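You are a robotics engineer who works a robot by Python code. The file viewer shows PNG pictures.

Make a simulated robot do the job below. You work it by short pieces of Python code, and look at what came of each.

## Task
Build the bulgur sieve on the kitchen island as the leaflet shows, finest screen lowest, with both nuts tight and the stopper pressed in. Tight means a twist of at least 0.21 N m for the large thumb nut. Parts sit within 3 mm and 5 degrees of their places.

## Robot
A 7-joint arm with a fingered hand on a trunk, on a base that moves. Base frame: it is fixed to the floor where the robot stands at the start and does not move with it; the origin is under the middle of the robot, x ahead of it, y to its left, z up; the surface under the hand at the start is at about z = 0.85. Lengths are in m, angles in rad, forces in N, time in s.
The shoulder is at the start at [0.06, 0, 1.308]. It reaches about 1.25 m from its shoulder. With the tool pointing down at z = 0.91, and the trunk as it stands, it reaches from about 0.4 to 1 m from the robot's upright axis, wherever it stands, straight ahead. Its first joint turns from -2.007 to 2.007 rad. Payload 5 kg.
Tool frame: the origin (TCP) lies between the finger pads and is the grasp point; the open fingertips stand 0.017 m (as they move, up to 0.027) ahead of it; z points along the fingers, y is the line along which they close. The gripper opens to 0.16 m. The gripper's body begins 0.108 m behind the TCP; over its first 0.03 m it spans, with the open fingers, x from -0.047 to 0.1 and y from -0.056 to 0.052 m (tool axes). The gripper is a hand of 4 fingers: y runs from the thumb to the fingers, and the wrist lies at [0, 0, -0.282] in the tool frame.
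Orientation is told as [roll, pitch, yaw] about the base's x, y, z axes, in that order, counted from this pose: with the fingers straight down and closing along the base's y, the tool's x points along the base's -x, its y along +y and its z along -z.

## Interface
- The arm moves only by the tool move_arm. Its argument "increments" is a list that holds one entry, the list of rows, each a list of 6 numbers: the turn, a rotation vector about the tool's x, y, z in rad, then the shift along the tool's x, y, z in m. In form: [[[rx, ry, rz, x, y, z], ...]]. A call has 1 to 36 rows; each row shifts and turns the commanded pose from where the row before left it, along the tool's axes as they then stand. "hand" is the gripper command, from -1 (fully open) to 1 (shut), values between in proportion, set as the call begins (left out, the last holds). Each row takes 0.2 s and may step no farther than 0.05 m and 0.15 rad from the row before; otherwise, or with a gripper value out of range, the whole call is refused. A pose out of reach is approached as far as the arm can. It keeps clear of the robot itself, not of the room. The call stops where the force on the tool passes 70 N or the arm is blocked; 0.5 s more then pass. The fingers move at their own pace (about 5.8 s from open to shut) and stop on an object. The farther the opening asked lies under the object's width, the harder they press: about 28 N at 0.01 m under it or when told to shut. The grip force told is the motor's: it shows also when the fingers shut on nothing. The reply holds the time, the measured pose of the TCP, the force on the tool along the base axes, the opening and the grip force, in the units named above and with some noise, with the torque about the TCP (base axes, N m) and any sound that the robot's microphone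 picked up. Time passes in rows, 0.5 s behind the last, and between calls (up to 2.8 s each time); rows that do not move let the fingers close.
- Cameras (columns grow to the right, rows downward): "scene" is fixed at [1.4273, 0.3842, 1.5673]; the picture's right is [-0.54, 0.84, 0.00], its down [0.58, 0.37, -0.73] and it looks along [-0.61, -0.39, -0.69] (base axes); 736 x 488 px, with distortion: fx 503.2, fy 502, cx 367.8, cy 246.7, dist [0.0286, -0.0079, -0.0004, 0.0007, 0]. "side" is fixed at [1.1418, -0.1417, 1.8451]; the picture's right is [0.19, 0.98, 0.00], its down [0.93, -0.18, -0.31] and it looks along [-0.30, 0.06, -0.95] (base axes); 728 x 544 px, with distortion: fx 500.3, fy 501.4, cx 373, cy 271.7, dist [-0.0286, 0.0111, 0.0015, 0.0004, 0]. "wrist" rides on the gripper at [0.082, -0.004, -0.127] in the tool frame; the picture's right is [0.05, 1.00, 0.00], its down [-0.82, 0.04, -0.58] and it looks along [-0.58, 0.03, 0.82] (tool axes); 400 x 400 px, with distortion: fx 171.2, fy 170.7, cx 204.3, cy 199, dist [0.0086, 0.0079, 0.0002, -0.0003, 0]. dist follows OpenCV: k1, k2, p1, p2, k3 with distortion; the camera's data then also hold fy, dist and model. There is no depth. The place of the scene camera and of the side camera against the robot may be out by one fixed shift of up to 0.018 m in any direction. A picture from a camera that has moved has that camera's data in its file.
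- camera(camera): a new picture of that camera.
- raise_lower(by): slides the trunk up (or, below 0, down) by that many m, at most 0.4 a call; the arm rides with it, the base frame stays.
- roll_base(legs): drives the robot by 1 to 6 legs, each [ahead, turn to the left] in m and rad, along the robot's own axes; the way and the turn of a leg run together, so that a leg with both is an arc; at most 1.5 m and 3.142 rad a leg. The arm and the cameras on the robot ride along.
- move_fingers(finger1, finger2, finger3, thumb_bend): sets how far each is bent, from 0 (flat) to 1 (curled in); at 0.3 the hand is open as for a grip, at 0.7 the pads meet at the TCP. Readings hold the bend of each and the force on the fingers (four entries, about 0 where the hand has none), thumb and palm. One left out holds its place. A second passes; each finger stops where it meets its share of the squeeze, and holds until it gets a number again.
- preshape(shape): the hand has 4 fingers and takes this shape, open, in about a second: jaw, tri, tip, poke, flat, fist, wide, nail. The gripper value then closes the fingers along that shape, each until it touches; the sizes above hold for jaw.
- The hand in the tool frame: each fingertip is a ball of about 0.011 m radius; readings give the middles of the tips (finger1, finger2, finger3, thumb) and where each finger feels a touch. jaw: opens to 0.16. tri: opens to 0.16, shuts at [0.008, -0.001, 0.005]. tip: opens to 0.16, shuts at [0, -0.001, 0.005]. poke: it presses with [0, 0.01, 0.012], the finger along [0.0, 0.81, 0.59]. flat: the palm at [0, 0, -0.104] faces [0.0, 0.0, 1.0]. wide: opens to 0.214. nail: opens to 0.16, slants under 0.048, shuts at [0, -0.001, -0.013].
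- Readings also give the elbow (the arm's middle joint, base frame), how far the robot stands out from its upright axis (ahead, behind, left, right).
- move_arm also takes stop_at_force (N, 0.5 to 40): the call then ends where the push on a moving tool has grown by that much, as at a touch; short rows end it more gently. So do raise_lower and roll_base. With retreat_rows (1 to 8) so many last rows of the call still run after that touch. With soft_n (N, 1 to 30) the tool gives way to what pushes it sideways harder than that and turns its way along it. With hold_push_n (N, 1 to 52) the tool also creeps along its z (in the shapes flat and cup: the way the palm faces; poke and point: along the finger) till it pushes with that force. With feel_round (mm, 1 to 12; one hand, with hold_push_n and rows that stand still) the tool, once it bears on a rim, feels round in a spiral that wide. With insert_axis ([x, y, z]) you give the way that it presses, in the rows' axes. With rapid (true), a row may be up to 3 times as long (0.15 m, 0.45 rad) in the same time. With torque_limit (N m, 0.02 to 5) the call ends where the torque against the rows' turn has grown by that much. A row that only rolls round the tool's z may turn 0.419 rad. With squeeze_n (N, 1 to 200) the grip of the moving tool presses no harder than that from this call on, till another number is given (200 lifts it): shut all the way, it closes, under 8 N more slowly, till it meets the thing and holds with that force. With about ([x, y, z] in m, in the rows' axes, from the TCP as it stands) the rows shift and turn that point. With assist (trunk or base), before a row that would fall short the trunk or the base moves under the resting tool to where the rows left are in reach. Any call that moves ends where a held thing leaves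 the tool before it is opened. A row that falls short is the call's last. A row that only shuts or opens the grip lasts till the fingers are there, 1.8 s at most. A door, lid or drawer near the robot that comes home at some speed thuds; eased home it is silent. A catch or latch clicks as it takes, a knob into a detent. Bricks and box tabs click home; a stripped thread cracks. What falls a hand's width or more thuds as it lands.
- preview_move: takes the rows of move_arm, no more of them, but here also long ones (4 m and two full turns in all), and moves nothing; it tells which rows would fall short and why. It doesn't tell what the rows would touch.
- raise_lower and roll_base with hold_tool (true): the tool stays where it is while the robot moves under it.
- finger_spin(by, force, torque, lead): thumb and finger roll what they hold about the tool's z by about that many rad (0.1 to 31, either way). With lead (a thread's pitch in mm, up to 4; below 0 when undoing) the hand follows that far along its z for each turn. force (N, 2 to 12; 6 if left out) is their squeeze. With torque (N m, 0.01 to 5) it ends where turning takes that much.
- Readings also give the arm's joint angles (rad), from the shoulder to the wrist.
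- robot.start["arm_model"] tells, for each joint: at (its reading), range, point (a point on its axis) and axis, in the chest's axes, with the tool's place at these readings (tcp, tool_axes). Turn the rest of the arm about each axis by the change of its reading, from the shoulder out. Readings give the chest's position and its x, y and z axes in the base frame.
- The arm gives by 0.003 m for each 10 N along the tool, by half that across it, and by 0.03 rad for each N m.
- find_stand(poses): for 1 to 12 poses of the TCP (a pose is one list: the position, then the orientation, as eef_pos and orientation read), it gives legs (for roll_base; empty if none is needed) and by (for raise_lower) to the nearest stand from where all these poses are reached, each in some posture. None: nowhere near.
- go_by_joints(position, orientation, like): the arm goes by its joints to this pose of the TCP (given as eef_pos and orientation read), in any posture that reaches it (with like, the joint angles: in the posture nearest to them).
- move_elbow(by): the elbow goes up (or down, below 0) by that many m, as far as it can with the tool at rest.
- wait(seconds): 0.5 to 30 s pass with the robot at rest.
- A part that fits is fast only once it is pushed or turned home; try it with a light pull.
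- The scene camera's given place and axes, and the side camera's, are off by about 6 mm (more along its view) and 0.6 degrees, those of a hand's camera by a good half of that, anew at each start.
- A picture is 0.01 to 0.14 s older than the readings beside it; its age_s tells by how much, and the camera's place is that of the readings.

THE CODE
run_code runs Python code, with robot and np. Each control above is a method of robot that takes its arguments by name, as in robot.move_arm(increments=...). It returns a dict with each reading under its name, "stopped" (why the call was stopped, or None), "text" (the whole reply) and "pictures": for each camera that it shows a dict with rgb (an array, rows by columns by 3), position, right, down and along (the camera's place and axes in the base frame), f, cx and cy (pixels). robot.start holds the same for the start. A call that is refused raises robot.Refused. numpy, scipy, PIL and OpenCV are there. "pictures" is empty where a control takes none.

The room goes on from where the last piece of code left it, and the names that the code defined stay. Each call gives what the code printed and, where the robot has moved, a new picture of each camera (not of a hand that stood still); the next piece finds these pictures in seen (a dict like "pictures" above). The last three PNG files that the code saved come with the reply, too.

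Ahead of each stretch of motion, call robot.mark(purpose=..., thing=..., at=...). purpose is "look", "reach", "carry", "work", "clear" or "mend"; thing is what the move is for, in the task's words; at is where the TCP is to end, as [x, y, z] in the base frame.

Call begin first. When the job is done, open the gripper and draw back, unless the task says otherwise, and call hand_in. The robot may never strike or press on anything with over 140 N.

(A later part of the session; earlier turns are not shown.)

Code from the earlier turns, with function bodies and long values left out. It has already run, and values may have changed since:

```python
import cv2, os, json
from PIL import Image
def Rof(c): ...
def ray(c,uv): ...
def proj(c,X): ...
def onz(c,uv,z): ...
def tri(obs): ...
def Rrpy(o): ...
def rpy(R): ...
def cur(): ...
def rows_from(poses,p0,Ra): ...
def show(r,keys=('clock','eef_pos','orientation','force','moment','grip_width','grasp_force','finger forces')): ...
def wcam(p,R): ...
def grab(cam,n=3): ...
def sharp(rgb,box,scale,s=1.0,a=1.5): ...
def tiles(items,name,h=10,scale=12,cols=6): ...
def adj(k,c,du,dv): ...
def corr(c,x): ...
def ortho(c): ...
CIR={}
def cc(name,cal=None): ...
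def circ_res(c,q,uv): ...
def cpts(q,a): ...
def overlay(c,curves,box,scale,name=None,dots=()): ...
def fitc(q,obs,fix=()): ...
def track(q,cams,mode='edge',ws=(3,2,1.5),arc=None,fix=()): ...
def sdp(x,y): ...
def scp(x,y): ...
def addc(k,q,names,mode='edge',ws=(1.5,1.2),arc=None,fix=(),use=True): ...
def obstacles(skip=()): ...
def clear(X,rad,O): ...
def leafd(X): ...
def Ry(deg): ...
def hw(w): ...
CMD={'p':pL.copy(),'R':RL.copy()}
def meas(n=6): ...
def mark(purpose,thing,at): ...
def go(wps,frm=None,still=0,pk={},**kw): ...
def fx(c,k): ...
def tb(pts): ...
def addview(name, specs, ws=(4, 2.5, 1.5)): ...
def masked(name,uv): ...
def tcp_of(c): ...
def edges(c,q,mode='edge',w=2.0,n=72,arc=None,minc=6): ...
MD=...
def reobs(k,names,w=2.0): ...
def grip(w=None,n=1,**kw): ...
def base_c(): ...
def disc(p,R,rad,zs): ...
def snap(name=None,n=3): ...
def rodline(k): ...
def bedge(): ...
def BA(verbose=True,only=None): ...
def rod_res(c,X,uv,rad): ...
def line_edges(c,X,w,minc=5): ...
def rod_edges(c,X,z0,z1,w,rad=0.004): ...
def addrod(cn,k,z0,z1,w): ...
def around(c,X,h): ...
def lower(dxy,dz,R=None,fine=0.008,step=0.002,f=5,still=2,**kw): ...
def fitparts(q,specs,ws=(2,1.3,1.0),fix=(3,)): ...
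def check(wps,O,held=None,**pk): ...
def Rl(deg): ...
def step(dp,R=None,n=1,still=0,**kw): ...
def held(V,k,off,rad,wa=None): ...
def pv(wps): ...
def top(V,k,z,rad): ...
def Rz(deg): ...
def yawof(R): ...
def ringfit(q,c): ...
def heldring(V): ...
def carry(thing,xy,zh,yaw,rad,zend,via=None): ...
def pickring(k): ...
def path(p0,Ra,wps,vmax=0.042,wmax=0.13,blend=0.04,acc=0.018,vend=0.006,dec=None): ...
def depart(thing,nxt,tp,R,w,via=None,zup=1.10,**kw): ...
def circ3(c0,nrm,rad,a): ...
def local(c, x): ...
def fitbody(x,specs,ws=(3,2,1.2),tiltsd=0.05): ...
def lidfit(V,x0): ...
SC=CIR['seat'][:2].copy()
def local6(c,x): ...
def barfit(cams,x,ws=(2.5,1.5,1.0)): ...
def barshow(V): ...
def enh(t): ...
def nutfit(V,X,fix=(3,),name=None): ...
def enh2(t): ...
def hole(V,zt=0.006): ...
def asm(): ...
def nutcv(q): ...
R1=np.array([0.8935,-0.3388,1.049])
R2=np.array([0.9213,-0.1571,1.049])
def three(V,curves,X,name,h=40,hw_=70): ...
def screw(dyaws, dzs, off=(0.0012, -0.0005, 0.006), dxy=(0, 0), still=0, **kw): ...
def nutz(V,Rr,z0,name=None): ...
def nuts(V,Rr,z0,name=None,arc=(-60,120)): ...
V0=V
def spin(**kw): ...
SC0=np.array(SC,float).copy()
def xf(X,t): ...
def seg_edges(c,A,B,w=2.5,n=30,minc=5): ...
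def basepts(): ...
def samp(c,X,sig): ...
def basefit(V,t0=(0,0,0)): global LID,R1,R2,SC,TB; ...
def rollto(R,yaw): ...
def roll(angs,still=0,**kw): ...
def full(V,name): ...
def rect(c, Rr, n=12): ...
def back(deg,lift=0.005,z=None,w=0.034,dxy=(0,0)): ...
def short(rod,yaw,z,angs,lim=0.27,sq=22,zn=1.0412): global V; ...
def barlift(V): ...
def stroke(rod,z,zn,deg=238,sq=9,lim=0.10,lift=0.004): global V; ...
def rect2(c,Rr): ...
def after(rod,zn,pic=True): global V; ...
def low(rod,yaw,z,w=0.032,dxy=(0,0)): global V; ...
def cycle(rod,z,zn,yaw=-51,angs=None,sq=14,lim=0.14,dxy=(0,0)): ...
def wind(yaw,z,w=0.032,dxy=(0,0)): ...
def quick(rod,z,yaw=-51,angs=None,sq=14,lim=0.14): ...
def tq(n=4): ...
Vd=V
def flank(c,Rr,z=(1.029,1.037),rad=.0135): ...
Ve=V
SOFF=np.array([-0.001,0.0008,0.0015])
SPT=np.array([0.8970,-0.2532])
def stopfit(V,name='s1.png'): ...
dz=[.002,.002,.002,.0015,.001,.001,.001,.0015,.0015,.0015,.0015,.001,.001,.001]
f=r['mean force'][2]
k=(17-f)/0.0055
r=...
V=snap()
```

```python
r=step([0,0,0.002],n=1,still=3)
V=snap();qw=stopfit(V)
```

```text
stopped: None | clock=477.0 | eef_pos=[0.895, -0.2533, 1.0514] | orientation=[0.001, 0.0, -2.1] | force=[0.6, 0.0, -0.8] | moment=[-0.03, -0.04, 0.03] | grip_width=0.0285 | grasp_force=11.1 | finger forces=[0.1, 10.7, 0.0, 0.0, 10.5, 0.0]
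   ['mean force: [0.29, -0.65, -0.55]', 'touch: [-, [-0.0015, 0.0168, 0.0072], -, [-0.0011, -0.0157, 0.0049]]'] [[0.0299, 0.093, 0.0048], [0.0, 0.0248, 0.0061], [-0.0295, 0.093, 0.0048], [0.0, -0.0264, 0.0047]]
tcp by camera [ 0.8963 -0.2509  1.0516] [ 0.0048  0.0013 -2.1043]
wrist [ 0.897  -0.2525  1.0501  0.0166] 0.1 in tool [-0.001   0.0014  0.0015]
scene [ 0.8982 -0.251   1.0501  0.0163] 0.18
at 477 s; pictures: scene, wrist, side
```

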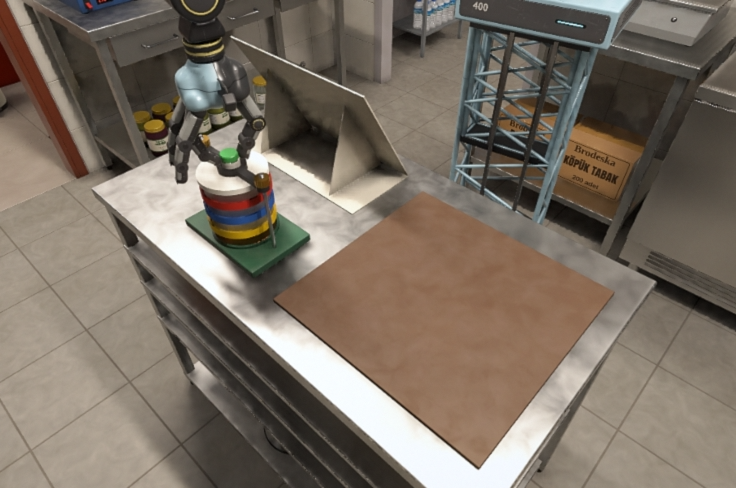

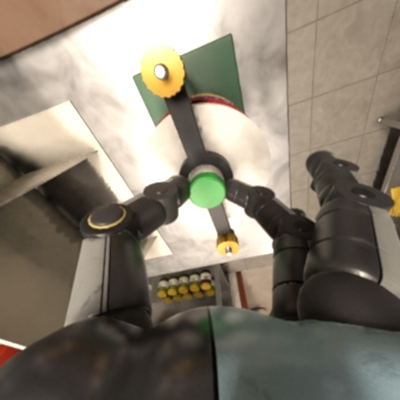

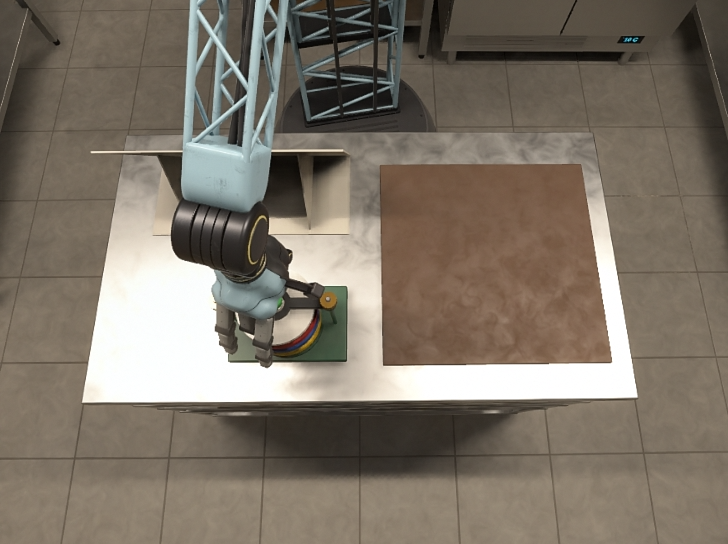

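```python
Vf=V;V2=seen
r=step([0,0,0.0018],n=1,still=3)
V=snap()
def sz(V): 
    q,e,o=fitparts(np.r_[SPT,1.049,.0163],[(V['s'],(-.5,1,-.5),(130,230)),],fix=(0,1,3),ws=(2,1.5,1));return q[2],e
print(sz(Vf),sz(V))
Image.fromarray(np.hstack([rect(X['s'],np.r_[SPT,1.04]) for X in (Ve,Vf,V)])).save('s2.png')
```

```text
stopped: None | clock=478.0 | eef_pos=[0.895, -0.253, 1.0518] | orientation=[0.001, 0.0, -2.102] | force=[0.8, -0.9, -6.5] | moment=[-0.03, -0.06, 0.0] | grip_width=0.028 | grasp_force=25.6 | finger forces=[0.0, 20.9, 0.1, 0.1, 19.1, 0.1]
   ['mean force: [0.72, -1.2, -6.02]', 'touch: [-, [-0.0006, 0.0167, 0.0076], -, [-0.0008, -0.0166, 0.0041]]'] [[0.0302, 0.0945, 0.0036], [-0.0001, 0.0235, 0.005], [-0.0304, 0.0937, 0.0033], [0.0003, -0.0248, 0.0038]]
tcp by camera [ 0.8962 -0.2506  1.052 ] [ 0.0052  0.0013 -2.1045]
(np.float64(1.0500938213427031), 0.0) (np.float64(1.0500823832724673), 0.1)
at 478 s; pictures: scene, wrist, side, s2.png
```

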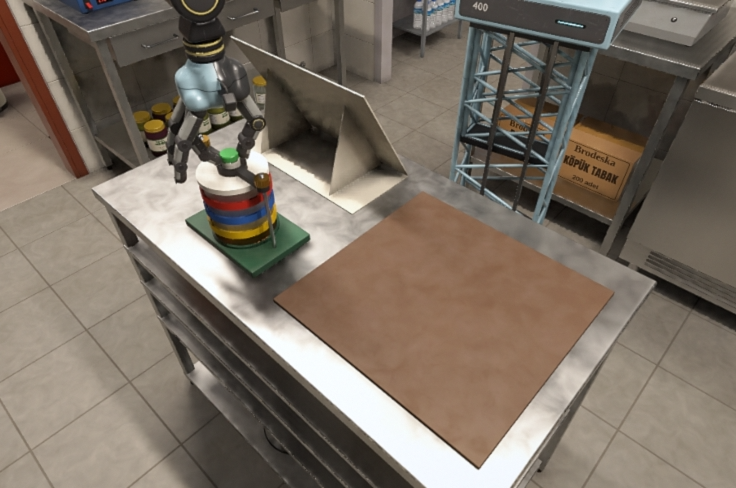

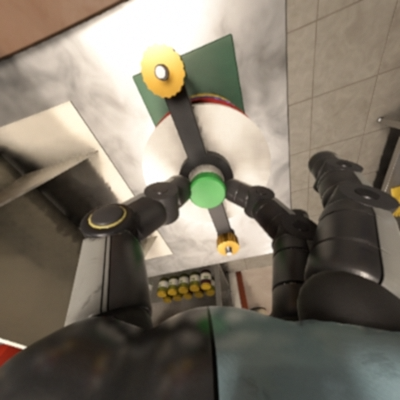

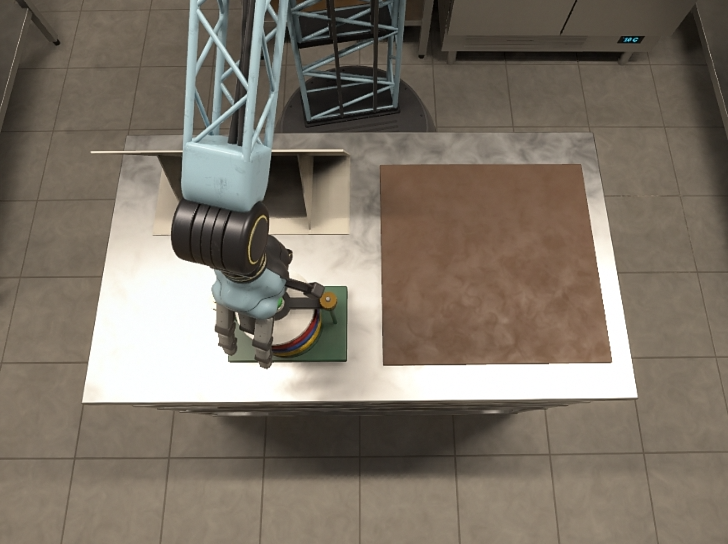

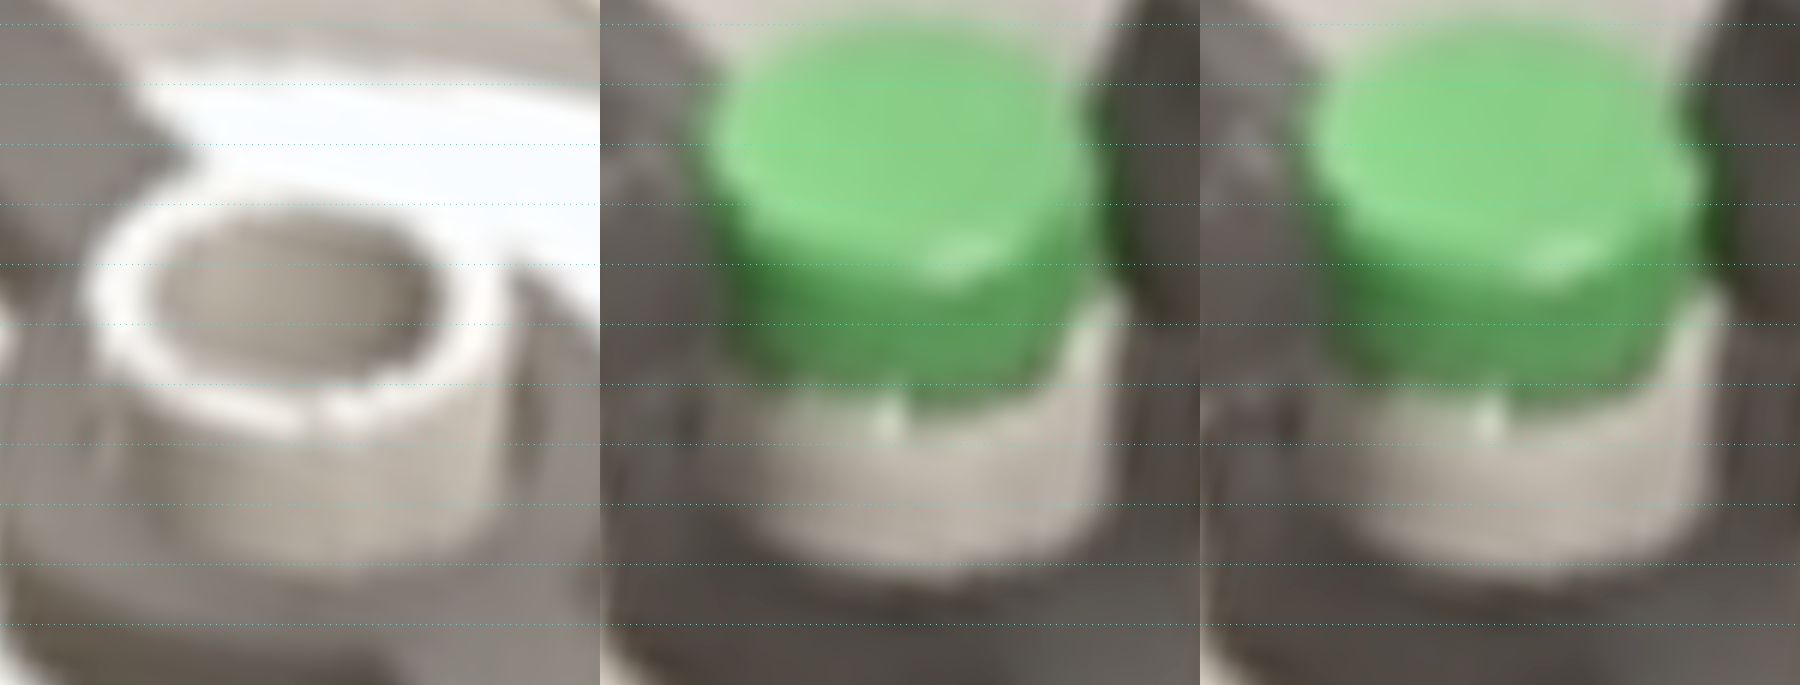

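```python
tp=np.array([0.88,0.0,1.20]);mark('clear','stopper',tp)
r=grip(0.044)
CMD['p']=np.array([0.896,-0.252,1.054]);p0=CMD['p'].copy()
r=go([(np.r_[p0[:2],1.15],CMD['R']),(tp,CMD['R'])],pk=dict(blend=0.045,vmax=0.042,acc=0.012,dec=0.01,vend=0.005),hand=-1.0)
r=robot.wait(seconds=2.5);show(r)
V=snap(n=5);basefit(V,TB)
print(nuts(V,R1,1.0405,arc=(-55,55)),nuts(V,R2,1.04,arc=(-55,55)),sz(V))
print('before',nuts(Ve,R1,1.0405,arc=(-55,55)),nuts(Ve,R2,1.04,arc=(-55,55)))
c=V['s'];X=np.r_[SC[:2],0.96]
Image.fromarray(np.hstack([overlay(c,[],around(c,X,80),6),overlay(V['d'],[],around(V['d'],X,80),6)])).save('f1.png')
Image.fromarray(np.hstack([np.vstack([flank(X['s'],Rr) for X in (Vd,Ve,V)]) for Rr in (R1,R2)])).save('f2.png')
```

```text
stopped: None | clock=480.6 | eef_pos=[0.8952, -0.2529, 1.0513] | orientation=[0.001, 0.002, -2.102] | force=[0.7, 0.0, 0.0] | moment=[0.03, -0.01, 0.01] | grip_width=0.0451 | grasp_force=0.0 | finger forces=[0.0, 0.0, 0.0, 0.1, 0.0, 0.1]
  tips [[0.0303, 0.1239, -0.0144], [0.0003, 0.0329, 0.0058], [-0.0302, 0.1241, -0.0142], [0.0003, -0.0349, 0.0042]] [0.03, 0.59, 0.03, 0.59]
   ['mean force: [-0.15, -0.39, 0.42]']
stopped: None | clock=483.6 | eef_pos=[0.8791, 0.0008, 1.2001] | orientation=[0.001, 0.0, -2.1] | force=[1.0, 0.5, 0.8] | moment=[-0.01, 0.02, 0.01] | grip_width=0.1599 | grasp_force=0.1 | finger forces=[0.0, 0.0, 0.1, 0.0, 0.0, 0.0]
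  rows 12 err [-0.0009  0.0008  0.0001] [-0.0005 -0.0009  0.004 ]
stopped: None | clock=486.1 | eef_pos=[0.8792, 0.0006, 1.2001] | orientation=[0.001, 0.0, -2.102] | force=[0.3, 0.1, 0.0] | moment=[0.01, -0.01, 0.01] | grip_width=0.1599 | grasp_force=0.1 | finger forces=[0.0, 0.1, 0.0, 0.0, 0.1, 0.0]
tcp by camera [0.8793 0.0017 1.1996] [ 0.0009  0.0013 -2.103 ]
base moved [-11.6026  -4.1995] -1.0831324232034525 res 0.053606987 R1 [ 0.8802 -0.3427  1.0488] R2 [ 0.9114 -0.1616  1.0488]
scene nut top [ 0.8802 -0.3427  1.0403  0.013 ] 0.19
scene nut top [ 0.9114 -0.1616  1.0398  0.013 ] 0.1
[ 0.8802 -0.3427  1.0403  0.013 ] [ 0.9114 -0.1616  1.0398  0.013 ] (np.float64(1.050182772101917), 0.09)
scene nut top [ 0.8802 -0.3427  1.0402  0.013 ] 0.12
scene nut top [ 0.9114 -0.1616  1.0399  0.013 ] 0.09
before [ 0.8802 -0.3427  1.0402  0.013 ] [ 0.9114 -0.1616  1.0399  0.013 ]
at 486 s; pictures: scene, wrist, side, f1.png, f2.png
```

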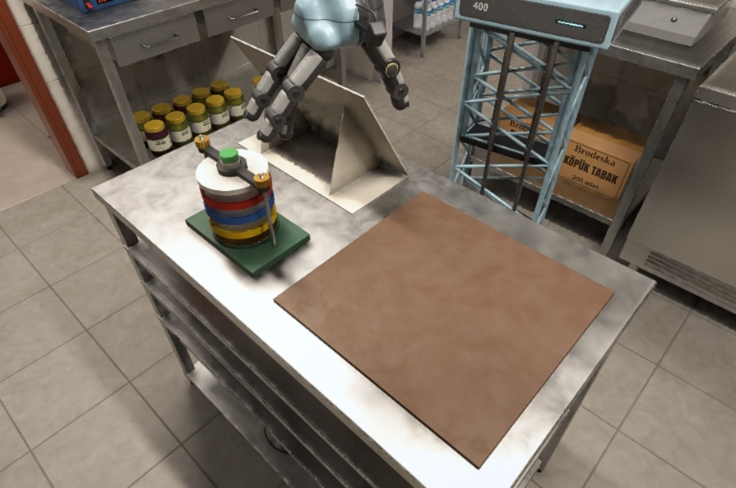

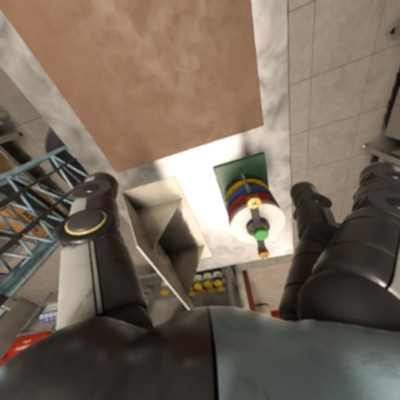

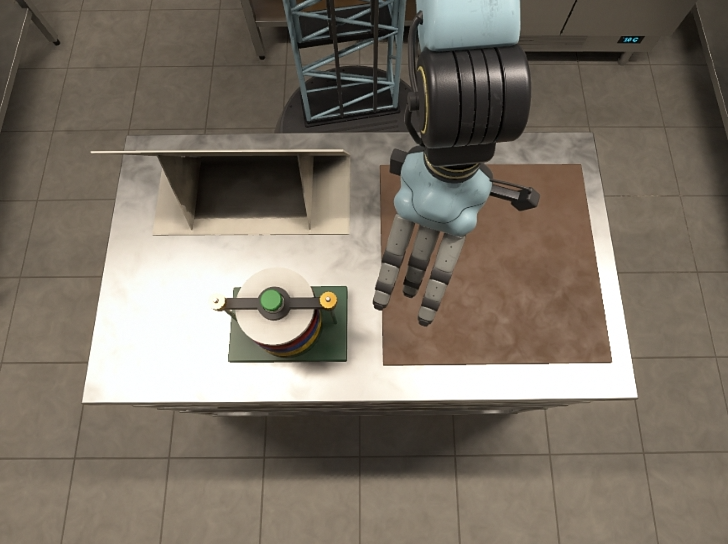

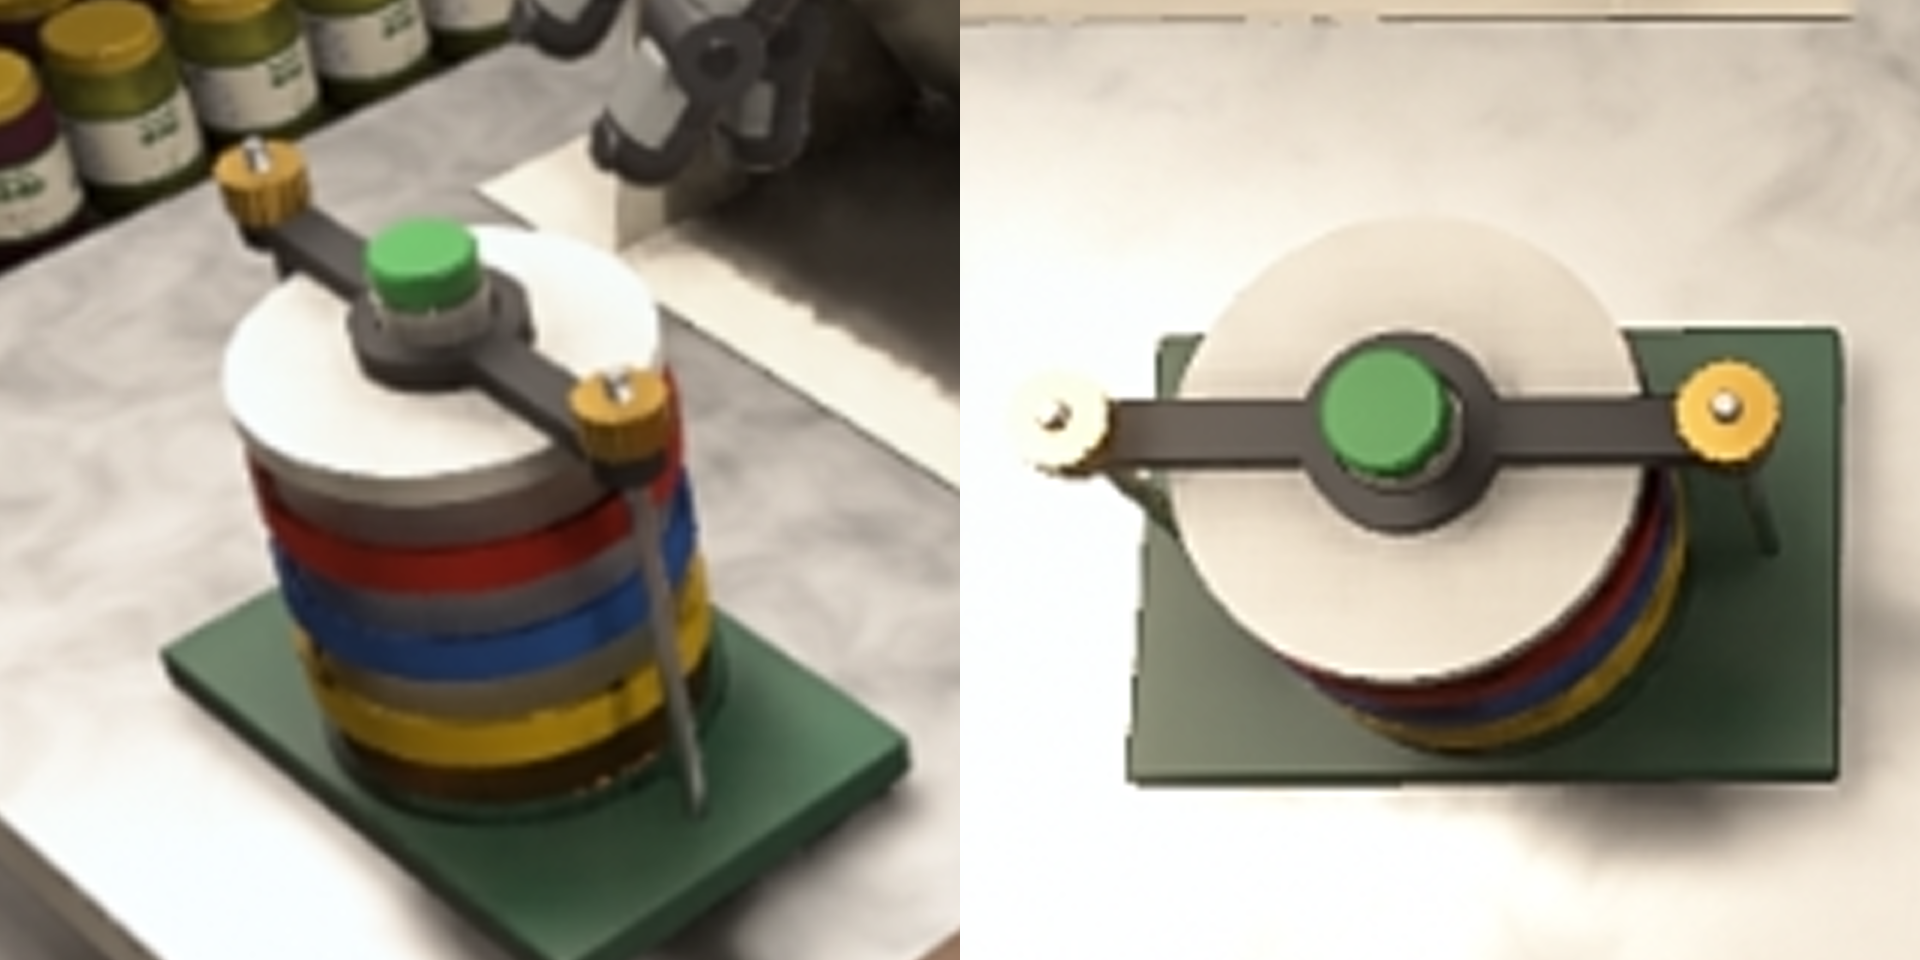

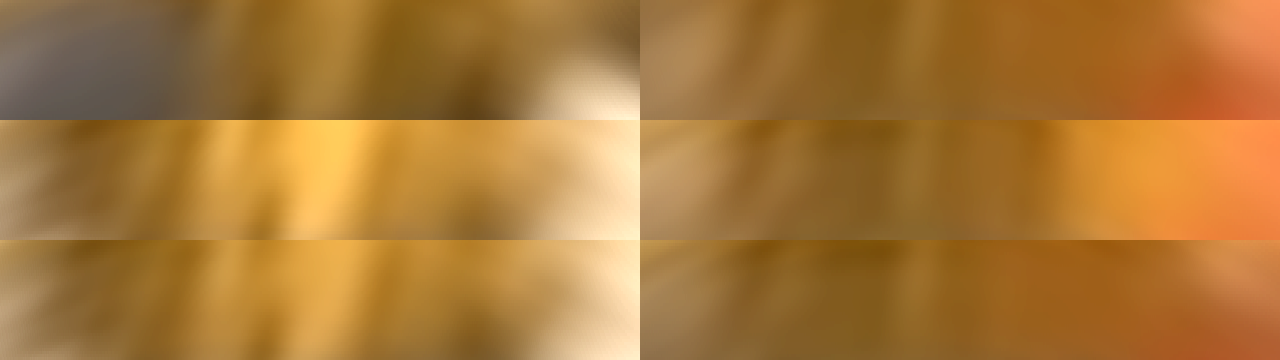

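```python
print({k:CIR[k] for k in('yel','blu','red','lid','pan','seat')})
def layer(Vx,sc,col,z0,z1):
    # colour band edges on the visible flank -> centre, with heights fixed
    out=[]
    for zt,sg in((z0,1),(z1,-1)):
        q=np.r_[sc,zt,.0675]
        for w in(2.5,1.5):
            obs=[(Vx[k],edges(Vx[k],q,tuple(sg*np.array(MD[col])),w,96,a)) for k,a in(('s',(-75,15)),('s',(50,70)),('d',(-45,45)))]
            q,e=fitc(q,obs,(2,3))
        out.append((np.round((q[:2]-sc)*1000,1),round(e,2)))
    return out
def prof(Vx,sc):
    c=Vx['s'];a=np.arctan2(*(c['position'][:2]-sc)[::-1])-0.3;z=np.arange(.868,1.02,.0005)
    X=np.c_[np.full(len(z),sc[0]+.0675*np.cos(a)),np.full(len(z),sc[1]+.0675*np.sin(a)),z];v=np.exp(samp(c,X,0.3))-15
    res={}
    for col in('yel','blu','red'):
        s=v@np.array({'yel':(.3,.7,-1),'blu':(-1,0,1),'red':(1,-1.3,.3)}[col]);m=s>s.max()*.55;res[col]=(z[m].min(),z[m].max())
    return res
P0=prof(V0,SC0);print(P0,prof(V,SC))
for col in P0:
    print(col,'before',layer(V0,SC0,col,*P0[col])[0],'now',layer(V,SC,col,*P0[col])[0])
for Vx,sc in((V0,SC0),(V,SC)):
    q,e,o=fitparts(np.r_[sc,1.015,.0675],[(Vx['s'],MD['lid'],(-100,10)),(Vx['d'],MD['lid'],None)],fix=(3,),ws=(2.5,1.5,1));print('lid',(q[:2]-sc)*1000,q[2],e)
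q,e,o=fitparts(np.r_[SPT,1.0495,.0163],[(V['s'],(-.5,1,-.5),(100,260)),(V['d'],(-.5,1,-.5),(80,280))],fix=(3,));print('stopper',(q[:2]-SC)*1000,q[2],e)
q,e,o=fitparts(np.r_[SC,1.0253,.028],[(V['d'],MD['spi'],(100,260)),(V['s'],MD['spi'],(80,130)),(V['s'],MD['spi'],(240,280))],fix=(2,3));print('bar hub',(q[:2]-SC)*1000,q[2],e)
st=robot.start['pictures']
Image.fromarray(np.hstack([cv2.addWeighted(st['scene']['rgb'],.5,V['s']['rgb'].astype(np.uint8),.5,0),cv2.addWeighted(st['side']['rgb'],.5,V['d']['rgb'].astype(np.uint8),.5,0)[:488]])).save('f3.png')
```

```text
{'yel': array([0.8054, 0.0302, 0.8741, 0.0683]), 'blu': array([0.8557, 0.3205, 0.8741, 0.0683]), 'red': array([0.8305, 0.1754, 0.8741, 0.0683]), 'lid': array([0.6903, 0.1996, 0.869 , 0.0674]), 'pan': array([0.716 , 0.3448, 0.8913, 0.0618]), 'seat': array([ 0.9074, -0.248 ,  0.8708,  0.0639])}
{'yel': (np.float64(0.8959999999999969), np.float64(0.9189999999999944)), 'blu': (np.float64(0.9354999999999926), np.float64(0.9529999999999906)), 'red': (np.float64(0.9699999999999888), np.float64(0.9904999999999865))} {'yel': (np.float64(0.895499999999997), np.float64(0.9164999999999947)), 'blu': (np.float64(0.9344999999999927), np.float64(0.9504999999999909)), 'red': (np.float64(0.9689999999999889), np.float64(0.9864999999999869))}
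yel before (array([ 0.5, -0.5]), 0.1) now (array([ 1.1, -1. ]), 0.09)
blu before (array([1.3, 0.5]), 0.48) now (array([1.8, 0.5]), 0.53)
red before (array([0.3, 0.9]), 0.3) now (array([1.1, 1.5]), 0.3)
lid [-0.2399  0.4408] 1.015578600995675 0.19
lid [ 0.7496 -0.7932] 1.014322599135137 0.1
stopper [ 0.0802 -1.5789] 1.0494671983918449 0.11
bar hub [-0.3202 -1.4318] 1.0253 0.1
at 486 s; pictures: f3.png
```

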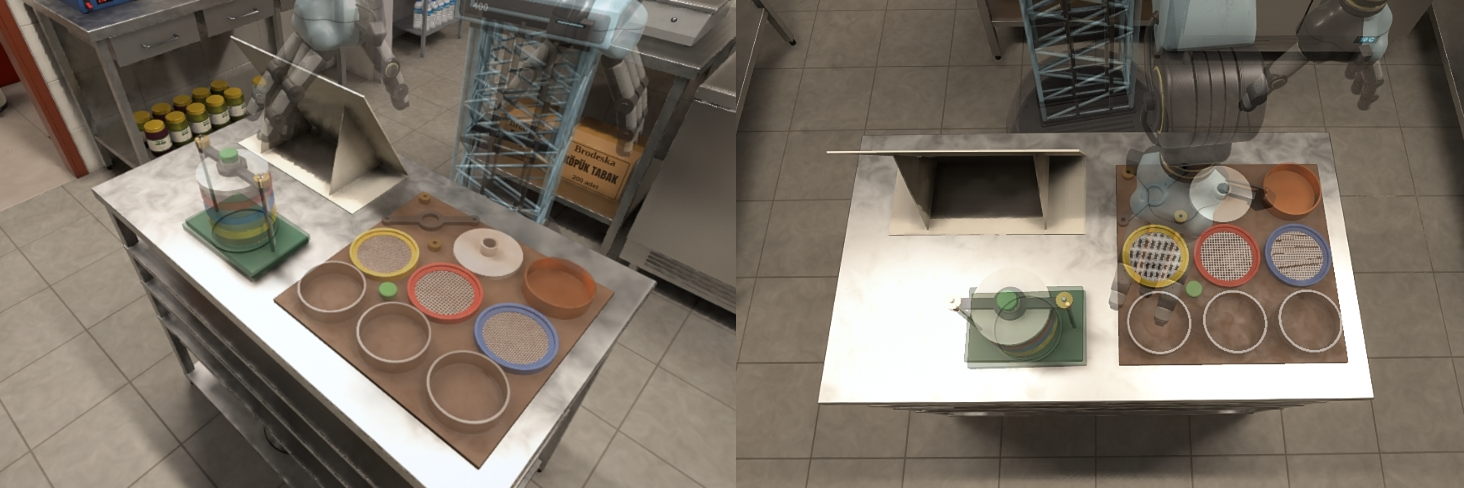

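View /workdir/runs/start0/f3.png

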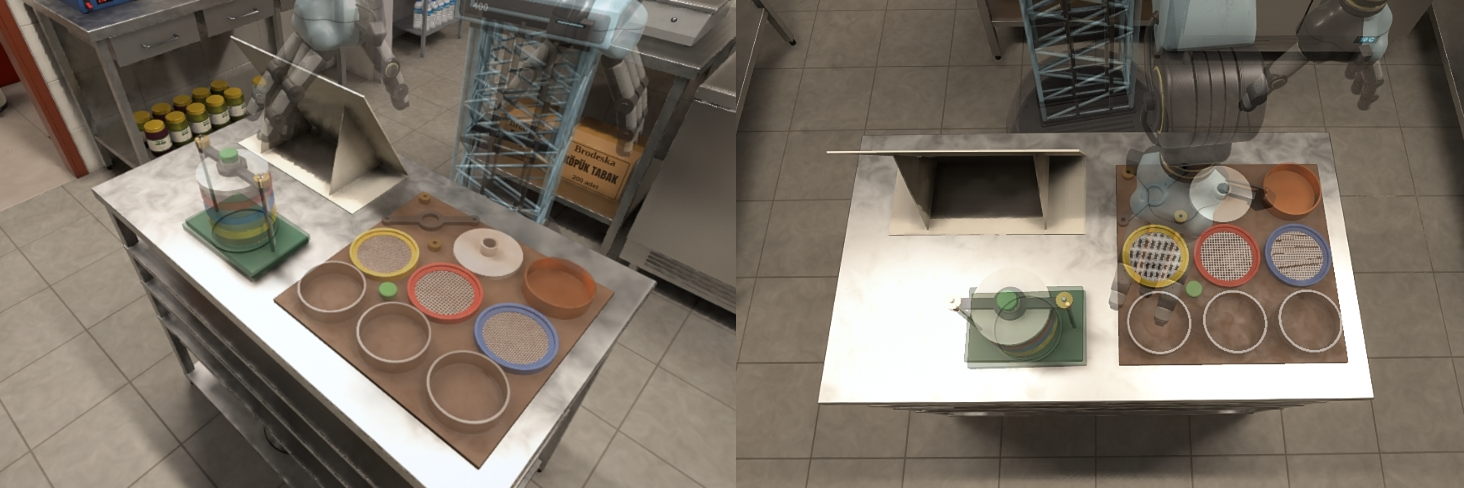

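Request:
hand_in()

```text
Handed in.
```

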